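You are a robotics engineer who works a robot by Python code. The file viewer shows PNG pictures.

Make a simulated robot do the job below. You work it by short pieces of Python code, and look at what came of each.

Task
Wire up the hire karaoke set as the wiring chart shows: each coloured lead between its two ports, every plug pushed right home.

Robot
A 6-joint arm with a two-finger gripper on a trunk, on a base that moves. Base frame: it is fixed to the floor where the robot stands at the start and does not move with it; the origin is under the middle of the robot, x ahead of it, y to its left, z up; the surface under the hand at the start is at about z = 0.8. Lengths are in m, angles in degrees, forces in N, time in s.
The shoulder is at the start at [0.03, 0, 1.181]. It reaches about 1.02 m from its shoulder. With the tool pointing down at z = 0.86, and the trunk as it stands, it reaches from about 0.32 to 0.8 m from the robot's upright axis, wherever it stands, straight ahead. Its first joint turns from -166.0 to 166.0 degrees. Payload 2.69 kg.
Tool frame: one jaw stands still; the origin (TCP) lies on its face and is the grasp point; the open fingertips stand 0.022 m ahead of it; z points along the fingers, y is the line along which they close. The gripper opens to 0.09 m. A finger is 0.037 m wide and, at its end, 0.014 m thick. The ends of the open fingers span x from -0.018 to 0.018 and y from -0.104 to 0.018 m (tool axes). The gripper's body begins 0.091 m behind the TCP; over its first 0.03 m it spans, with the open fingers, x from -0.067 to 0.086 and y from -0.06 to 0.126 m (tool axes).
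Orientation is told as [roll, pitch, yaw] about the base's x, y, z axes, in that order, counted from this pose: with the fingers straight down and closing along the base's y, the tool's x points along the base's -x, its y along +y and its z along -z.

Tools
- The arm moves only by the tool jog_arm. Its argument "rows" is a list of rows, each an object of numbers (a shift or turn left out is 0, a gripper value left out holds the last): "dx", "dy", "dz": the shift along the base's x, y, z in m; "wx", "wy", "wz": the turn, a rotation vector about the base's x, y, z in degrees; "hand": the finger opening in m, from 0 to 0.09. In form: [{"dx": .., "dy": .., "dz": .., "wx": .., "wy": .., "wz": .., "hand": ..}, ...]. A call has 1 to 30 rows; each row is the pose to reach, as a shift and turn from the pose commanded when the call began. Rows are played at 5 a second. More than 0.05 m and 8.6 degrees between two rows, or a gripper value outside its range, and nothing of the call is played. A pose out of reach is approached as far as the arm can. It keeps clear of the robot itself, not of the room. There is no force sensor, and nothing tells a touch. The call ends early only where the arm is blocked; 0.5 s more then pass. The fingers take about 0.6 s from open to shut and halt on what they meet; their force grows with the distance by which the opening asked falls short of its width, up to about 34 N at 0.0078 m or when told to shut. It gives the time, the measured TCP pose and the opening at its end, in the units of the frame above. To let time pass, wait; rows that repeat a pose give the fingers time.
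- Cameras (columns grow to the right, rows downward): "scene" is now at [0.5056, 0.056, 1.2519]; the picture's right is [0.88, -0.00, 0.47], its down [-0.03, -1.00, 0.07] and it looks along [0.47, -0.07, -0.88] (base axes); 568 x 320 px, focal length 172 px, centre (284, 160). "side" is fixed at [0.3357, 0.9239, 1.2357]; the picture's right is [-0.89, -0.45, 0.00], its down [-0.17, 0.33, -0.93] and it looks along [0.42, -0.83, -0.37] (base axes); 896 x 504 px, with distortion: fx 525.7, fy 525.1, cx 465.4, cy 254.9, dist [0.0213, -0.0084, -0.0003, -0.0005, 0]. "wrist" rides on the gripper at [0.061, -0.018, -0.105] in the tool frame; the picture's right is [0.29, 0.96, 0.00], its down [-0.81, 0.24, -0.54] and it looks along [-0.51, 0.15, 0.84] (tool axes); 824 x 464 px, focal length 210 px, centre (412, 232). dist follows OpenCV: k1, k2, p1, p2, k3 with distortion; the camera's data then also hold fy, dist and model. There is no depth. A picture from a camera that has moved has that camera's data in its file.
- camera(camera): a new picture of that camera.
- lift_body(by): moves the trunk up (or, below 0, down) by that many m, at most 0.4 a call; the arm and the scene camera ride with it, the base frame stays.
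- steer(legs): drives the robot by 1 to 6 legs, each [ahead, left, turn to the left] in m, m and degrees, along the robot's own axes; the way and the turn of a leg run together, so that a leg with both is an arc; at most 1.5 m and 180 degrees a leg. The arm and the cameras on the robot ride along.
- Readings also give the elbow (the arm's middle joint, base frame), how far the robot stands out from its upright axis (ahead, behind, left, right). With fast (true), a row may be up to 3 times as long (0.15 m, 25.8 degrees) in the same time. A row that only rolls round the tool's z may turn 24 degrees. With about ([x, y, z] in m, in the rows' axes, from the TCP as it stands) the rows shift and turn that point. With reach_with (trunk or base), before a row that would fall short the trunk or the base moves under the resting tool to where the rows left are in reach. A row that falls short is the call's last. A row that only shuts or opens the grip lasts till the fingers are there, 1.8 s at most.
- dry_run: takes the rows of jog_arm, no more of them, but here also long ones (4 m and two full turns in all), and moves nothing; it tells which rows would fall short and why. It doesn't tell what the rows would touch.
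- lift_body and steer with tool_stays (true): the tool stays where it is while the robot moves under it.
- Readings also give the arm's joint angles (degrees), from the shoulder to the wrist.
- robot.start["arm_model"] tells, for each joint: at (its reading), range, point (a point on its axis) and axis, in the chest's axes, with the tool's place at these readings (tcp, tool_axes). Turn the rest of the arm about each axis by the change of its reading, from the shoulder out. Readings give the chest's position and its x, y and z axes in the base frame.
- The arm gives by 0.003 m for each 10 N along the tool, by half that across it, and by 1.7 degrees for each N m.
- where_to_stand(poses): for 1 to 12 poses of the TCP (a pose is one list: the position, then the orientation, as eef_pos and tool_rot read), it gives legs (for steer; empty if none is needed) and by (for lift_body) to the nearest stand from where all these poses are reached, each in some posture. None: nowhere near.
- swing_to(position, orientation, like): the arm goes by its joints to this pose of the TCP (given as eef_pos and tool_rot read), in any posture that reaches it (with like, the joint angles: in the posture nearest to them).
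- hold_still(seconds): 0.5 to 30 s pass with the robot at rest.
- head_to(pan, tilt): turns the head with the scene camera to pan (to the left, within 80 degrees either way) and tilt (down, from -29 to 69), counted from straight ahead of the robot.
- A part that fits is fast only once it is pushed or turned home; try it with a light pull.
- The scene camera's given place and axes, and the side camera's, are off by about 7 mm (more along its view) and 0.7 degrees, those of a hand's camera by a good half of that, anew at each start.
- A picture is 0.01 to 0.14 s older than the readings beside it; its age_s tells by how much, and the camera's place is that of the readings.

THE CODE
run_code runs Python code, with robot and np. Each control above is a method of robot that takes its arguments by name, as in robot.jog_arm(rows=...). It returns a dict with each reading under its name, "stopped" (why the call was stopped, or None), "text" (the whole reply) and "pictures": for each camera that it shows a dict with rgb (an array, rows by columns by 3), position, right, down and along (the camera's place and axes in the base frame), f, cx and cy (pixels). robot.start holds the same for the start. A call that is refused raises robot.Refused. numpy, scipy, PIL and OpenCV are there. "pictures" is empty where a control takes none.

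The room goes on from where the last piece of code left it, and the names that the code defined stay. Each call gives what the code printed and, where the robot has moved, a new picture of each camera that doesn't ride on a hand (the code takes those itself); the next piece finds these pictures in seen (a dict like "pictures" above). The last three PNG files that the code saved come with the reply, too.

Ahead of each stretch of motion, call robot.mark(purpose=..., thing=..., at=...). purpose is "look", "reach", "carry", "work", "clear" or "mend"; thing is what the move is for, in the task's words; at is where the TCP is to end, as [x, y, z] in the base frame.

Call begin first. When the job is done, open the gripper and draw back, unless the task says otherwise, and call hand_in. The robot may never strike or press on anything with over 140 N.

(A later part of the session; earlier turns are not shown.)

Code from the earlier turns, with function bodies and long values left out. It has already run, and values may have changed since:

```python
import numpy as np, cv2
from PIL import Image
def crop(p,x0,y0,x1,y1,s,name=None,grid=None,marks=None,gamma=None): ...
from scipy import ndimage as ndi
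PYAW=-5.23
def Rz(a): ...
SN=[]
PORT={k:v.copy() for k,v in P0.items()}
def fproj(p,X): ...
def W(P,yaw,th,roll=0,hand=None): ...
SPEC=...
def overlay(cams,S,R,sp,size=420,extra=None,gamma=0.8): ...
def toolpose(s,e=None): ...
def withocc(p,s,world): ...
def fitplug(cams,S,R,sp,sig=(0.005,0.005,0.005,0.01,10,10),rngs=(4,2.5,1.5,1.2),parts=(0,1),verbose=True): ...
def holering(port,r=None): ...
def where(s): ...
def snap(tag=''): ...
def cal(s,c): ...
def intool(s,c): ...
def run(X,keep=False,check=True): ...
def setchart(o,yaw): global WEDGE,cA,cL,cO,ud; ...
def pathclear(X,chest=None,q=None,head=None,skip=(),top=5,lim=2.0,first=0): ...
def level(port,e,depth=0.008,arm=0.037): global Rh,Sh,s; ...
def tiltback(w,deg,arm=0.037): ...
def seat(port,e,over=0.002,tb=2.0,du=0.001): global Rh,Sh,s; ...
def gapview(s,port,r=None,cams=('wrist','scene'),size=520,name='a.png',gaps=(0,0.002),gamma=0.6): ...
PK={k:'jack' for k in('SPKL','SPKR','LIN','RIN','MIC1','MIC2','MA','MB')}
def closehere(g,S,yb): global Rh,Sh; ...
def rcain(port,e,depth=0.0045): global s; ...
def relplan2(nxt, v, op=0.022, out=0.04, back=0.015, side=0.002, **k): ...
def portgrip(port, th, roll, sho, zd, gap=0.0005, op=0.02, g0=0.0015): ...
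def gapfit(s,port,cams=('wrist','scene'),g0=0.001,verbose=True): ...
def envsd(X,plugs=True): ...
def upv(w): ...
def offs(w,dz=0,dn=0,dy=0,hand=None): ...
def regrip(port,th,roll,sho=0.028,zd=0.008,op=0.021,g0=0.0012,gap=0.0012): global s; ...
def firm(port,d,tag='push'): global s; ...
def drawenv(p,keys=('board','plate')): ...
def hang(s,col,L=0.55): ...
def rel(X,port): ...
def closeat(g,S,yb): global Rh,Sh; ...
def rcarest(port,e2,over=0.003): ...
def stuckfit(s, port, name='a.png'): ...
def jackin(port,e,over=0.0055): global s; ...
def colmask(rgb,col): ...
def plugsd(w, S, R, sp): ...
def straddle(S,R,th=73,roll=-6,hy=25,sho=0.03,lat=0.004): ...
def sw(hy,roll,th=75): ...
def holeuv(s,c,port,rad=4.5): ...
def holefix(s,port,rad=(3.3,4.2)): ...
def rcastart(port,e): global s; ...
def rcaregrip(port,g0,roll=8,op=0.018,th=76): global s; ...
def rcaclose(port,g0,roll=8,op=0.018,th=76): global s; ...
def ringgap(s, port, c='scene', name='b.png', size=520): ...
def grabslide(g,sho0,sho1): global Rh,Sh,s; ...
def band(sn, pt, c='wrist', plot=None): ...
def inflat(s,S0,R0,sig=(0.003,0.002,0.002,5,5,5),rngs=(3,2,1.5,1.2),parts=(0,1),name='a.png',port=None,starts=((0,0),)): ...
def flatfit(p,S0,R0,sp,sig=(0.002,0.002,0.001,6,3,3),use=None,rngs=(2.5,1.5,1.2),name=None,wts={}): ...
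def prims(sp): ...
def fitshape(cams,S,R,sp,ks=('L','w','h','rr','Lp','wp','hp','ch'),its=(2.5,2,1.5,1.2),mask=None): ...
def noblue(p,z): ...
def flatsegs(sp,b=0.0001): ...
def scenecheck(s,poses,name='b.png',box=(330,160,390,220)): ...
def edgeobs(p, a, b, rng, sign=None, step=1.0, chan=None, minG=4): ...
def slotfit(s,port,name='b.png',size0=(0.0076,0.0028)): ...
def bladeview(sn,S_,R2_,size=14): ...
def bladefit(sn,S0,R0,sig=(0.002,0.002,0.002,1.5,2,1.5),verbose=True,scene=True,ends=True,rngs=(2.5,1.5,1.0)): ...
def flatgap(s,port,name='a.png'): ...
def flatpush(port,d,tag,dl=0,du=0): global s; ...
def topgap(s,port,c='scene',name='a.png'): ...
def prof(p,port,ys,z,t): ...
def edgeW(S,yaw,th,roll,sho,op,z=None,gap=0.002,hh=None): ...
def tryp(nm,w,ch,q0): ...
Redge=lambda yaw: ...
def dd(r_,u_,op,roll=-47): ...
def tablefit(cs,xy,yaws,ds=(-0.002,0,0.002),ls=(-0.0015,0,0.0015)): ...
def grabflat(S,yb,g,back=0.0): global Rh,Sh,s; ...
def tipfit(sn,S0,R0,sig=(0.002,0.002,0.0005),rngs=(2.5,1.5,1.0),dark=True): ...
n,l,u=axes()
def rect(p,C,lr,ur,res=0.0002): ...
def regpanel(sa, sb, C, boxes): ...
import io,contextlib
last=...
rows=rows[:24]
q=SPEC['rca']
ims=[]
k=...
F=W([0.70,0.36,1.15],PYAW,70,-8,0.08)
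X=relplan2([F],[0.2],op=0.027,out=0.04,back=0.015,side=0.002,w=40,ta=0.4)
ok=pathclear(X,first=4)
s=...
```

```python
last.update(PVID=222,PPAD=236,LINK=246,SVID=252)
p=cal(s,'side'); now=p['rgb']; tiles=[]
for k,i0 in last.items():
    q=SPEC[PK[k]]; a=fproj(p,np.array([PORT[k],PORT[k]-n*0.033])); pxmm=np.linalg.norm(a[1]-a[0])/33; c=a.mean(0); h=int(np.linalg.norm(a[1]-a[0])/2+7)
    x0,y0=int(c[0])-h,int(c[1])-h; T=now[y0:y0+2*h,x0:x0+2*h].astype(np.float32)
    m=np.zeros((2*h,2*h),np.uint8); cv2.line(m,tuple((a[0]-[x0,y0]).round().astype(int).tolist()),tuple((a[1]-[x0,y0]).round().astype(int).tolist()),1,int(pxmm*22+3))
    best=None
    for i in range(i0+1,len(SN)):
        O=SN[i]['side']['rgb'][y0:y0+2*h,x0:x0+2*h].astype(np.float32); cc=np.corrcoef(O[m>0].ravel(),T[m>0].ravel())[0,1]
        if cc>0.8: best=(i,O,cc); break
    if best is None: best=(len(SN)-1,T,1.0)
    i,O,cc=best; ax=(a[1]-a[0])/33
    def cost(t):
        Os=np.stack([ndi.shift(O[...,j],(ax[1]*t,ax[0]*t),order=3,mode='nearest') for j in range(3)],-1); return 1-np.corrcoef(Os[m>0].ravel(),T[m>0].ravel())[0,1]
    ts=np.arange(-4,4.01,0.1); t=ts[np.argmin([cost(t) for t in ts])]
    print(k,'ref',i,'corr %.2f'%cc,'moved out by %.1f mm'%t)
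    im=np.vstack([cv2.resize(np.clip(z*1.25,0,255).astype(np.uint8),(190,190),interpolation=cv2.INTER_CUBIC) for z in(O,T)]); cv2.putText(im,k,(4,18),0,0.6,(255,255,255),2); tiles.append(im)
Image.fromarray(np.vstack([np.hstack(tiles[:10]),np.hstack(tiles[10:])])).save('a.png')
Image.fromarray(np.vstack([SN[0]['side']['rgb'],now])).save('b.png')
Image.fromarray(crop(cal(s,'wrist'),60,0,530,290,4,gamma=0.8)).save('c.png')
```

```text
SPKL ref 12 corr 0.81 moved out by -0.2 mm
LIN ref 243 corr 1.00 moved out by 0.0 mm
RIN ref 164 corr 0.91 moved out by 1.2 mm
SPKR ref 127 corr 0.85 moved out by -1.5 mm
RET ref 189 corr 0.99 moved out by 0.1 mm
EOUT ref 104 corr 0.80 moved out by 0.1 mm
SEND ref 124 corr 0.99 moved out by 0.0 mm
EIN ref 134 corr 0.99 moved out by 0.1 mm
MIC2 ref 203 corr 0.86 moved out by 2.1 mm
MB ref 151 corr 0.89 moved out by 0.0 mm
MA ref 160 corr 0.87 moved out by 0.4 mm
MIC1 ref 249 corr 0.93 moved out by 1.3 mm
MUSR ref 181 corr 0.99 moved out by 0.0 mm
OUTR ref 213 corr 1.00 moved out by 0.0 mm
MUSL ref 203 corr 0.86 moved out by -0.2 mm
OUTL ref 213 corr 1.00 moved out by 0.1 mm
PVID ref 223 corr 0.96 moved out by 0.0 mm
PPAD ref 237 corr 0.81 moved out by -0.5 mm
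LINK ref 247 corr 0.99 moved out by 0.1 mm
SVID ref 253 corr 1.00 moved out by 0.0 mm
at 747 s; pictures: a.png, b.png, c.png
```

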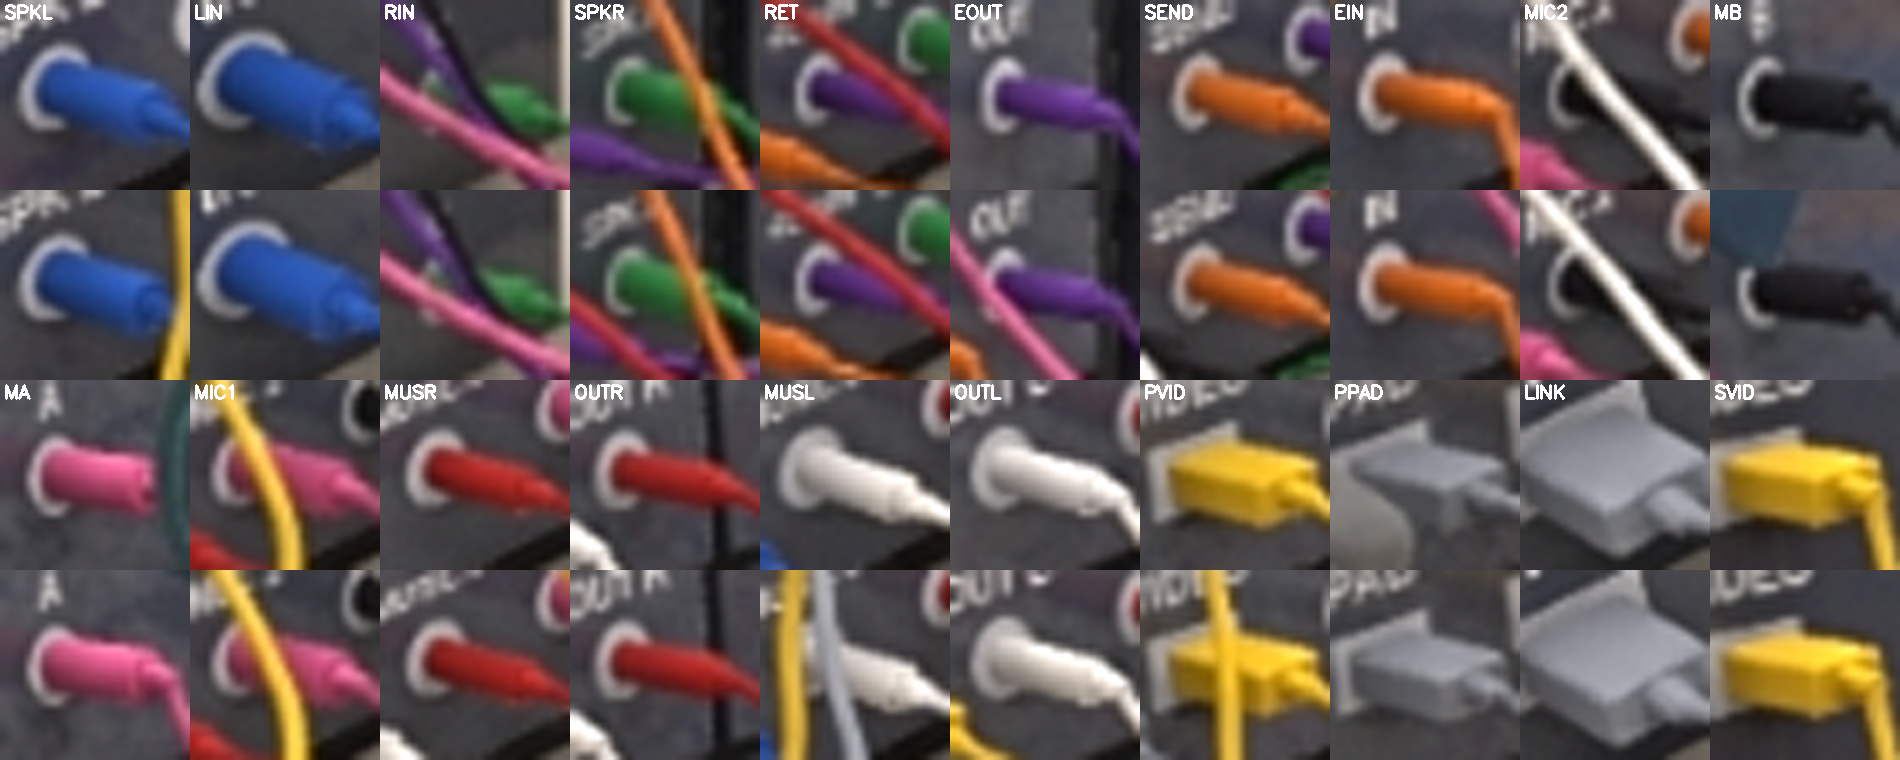

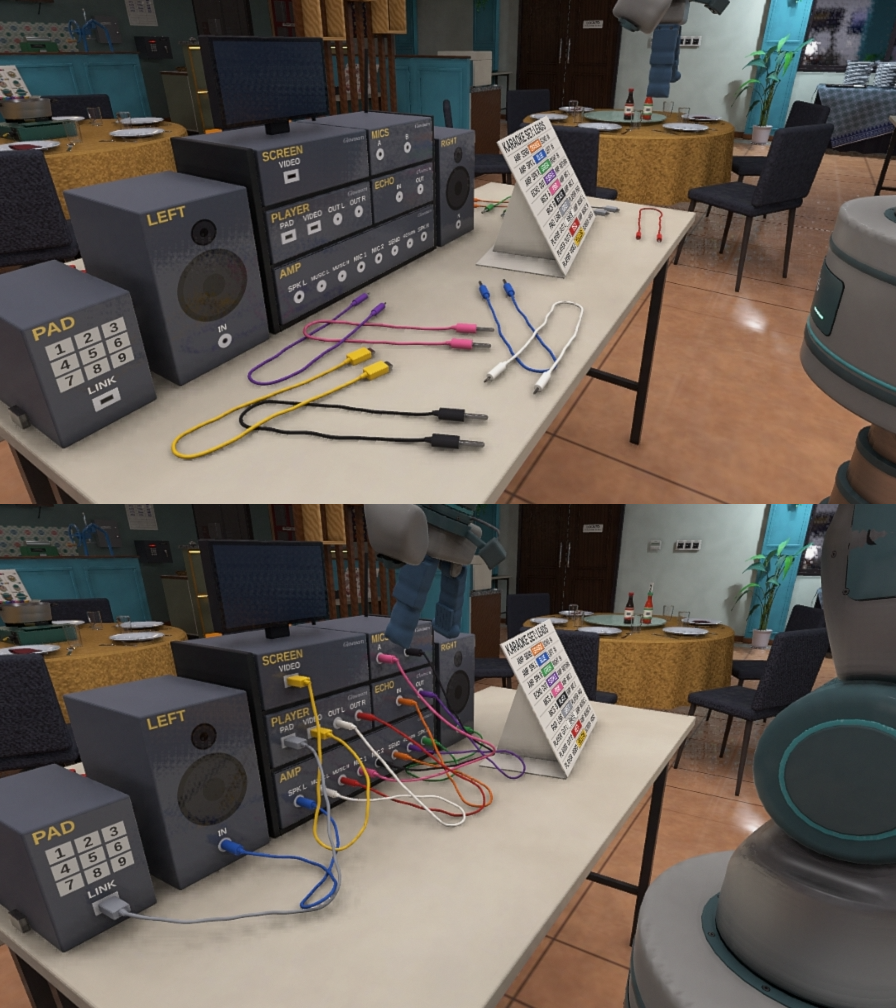

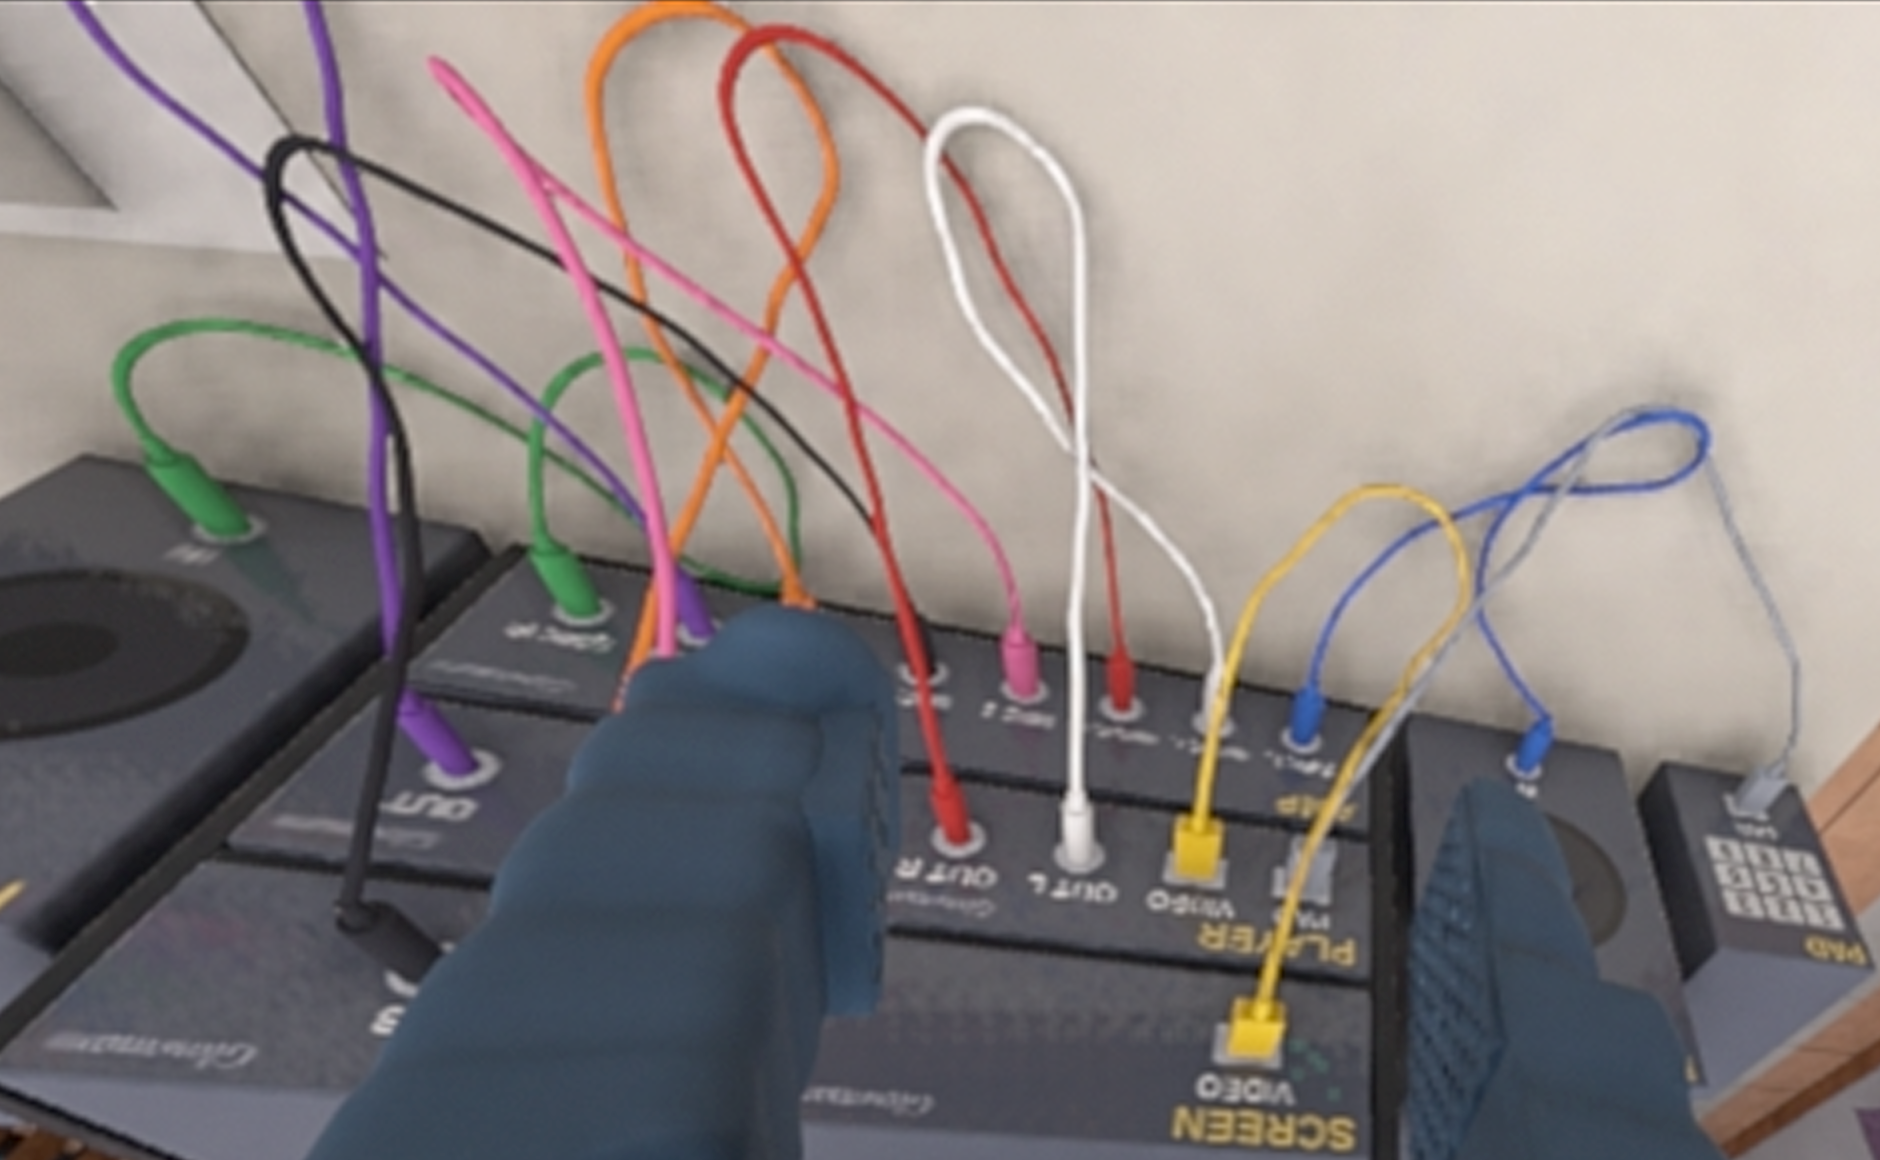

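```python
def crossmask(im,k):
    hsv=cv2.cvtColor(np.clip(im,0,255).astype(np.uint8),cv2.COLOR_RGB2HSV).astype(int); H_,S_,V_=hsv[...,0],hsv[...,1],hsv[...,2]
    if k in('RIN','SPKR'): b=((S_>90)&(V_>60)&~((H_>45)&(H_<85)))
    elif k=='MIC1': b=(S_>110)&(H_>12)&(H_<35)
    else: b=V_>165
    return ndi.binary_dilation(b,iterations=1)
for k,refs in (('RIN',range(60,135)),('SPKR',range(101,135)),('MIC2',range(139,202)),('MIC1',range(167,248))):
    a=fproj(p,np.array([PORT[k],PORT[k]-n*0.038])); c=a.mean(0); h=int(np.linalg.norm(a[1]-a[0])/2+7); x0,y0=int(c[0])-h,int(c[1])-h; ax=(a[1]-a[0])/38
    T=now[y0:y0+2*h,x0:x0+2*h].astype(np.float32); m=np.zeros((2*h,2*h),np.uint8); cv2.line(m,tuple((a[0]-[x0,y0]).round().astype(int).tolist()),tuple((a[1]-[x0,y0]).round().astype(int).tolist()),1,int(np.linalg.norm(ax)*22+3))
    out=[]
    for i in refs:
        O=SN[i]['side']['rgb'][y0:y0+2*h,x0:x0+2*h].astype(np.float32); mm=(m>0)&~crossmask(T,k)&~crossmask(O,k)
        if k=='RIN': mm&=(np.arange(2*h)[None]>h)
        if mm.sum()<25 or np.corrcoef(O[mm].ravel(),T[mm].ravel())[0,1]<0.9: continue
        ts=np.arange(-3,3.01,0.2); cs_=[1-np.corrcoef(np.stack([ndi.shift(O[...,j],(ax[1]*t,ax[0]*t),order=3,mode='nearest') for j in range(3)],-1)[mm].ravel(),T[mm].ravel())[0,1] for t in ts]
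        out.append((i,round(float(ts[np.argmin(cs_)]),1)))
    print(k,len(out),'median %.1f'%np.median([o[1] for o in out]) if out else None,out[:8])
for k in('RIN','SPKR','MIC1','EOUT'): ringgap(s,k,'wrist',None)
```

```text
RIN 64 median 0.0 [(60, 0.2), (61, 0.0), (62, 0.0), (63, 0.0), (64, 0.0), (65, 0.0), (67, 0.2), (68, 0.0)]
SPKR 23 median 0.0 [(101, 0.0), (102, 0.2), (103, 0.0), (104, 0.0), (105, 0.0), (106, 0.0), (107, 0.0), (108, 0.0)]
MIC2 39 median 0.0 [(139, 0.0), (140, 0.0), (141, 0.0), (142, 0.0), (143, 0.0), (144, 0.0), (145, 0.0), (146, 0.0)]
MIC1 62 median 0.0 [(167, 0.0), (168, 0.0), (169, 0.0), (170, 0.0), (171, 0.0), (181, 0.0), (182, 0.0), (183, 0.0)]
 ringgap RIN wrist gap mm 1.13 side 0.62 dr -0.27 n 35 31 ring shift [ 1.  -3.9 -2.4] R 11.0 ring plane 0.00
 ringgap SPKR wrist gap mm 1.20 side 0.44 dr -0.26 n 35 31 ring shift [ 2.3 -3.5 -3.2] R 11.0 ring plane -0.00
 ringgap MIC1 wrist gap mm 1.45 side -0.05 dr -0.38 n 35 31 ring shift [-0.5 -0.4 -0.3] R 11.0 ring plane 0.00
 ringgap EOUT wrist gap mm 1.02 side 0.20 dr -0.03 n 36 31 ring shift [ 3.7 -4.3 -3.6] R 11.0 ring plane -0.00
at 747 s; pictures: none, as the robot has not moved
```

Request:
hand_in()

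```text
Handed in.
```

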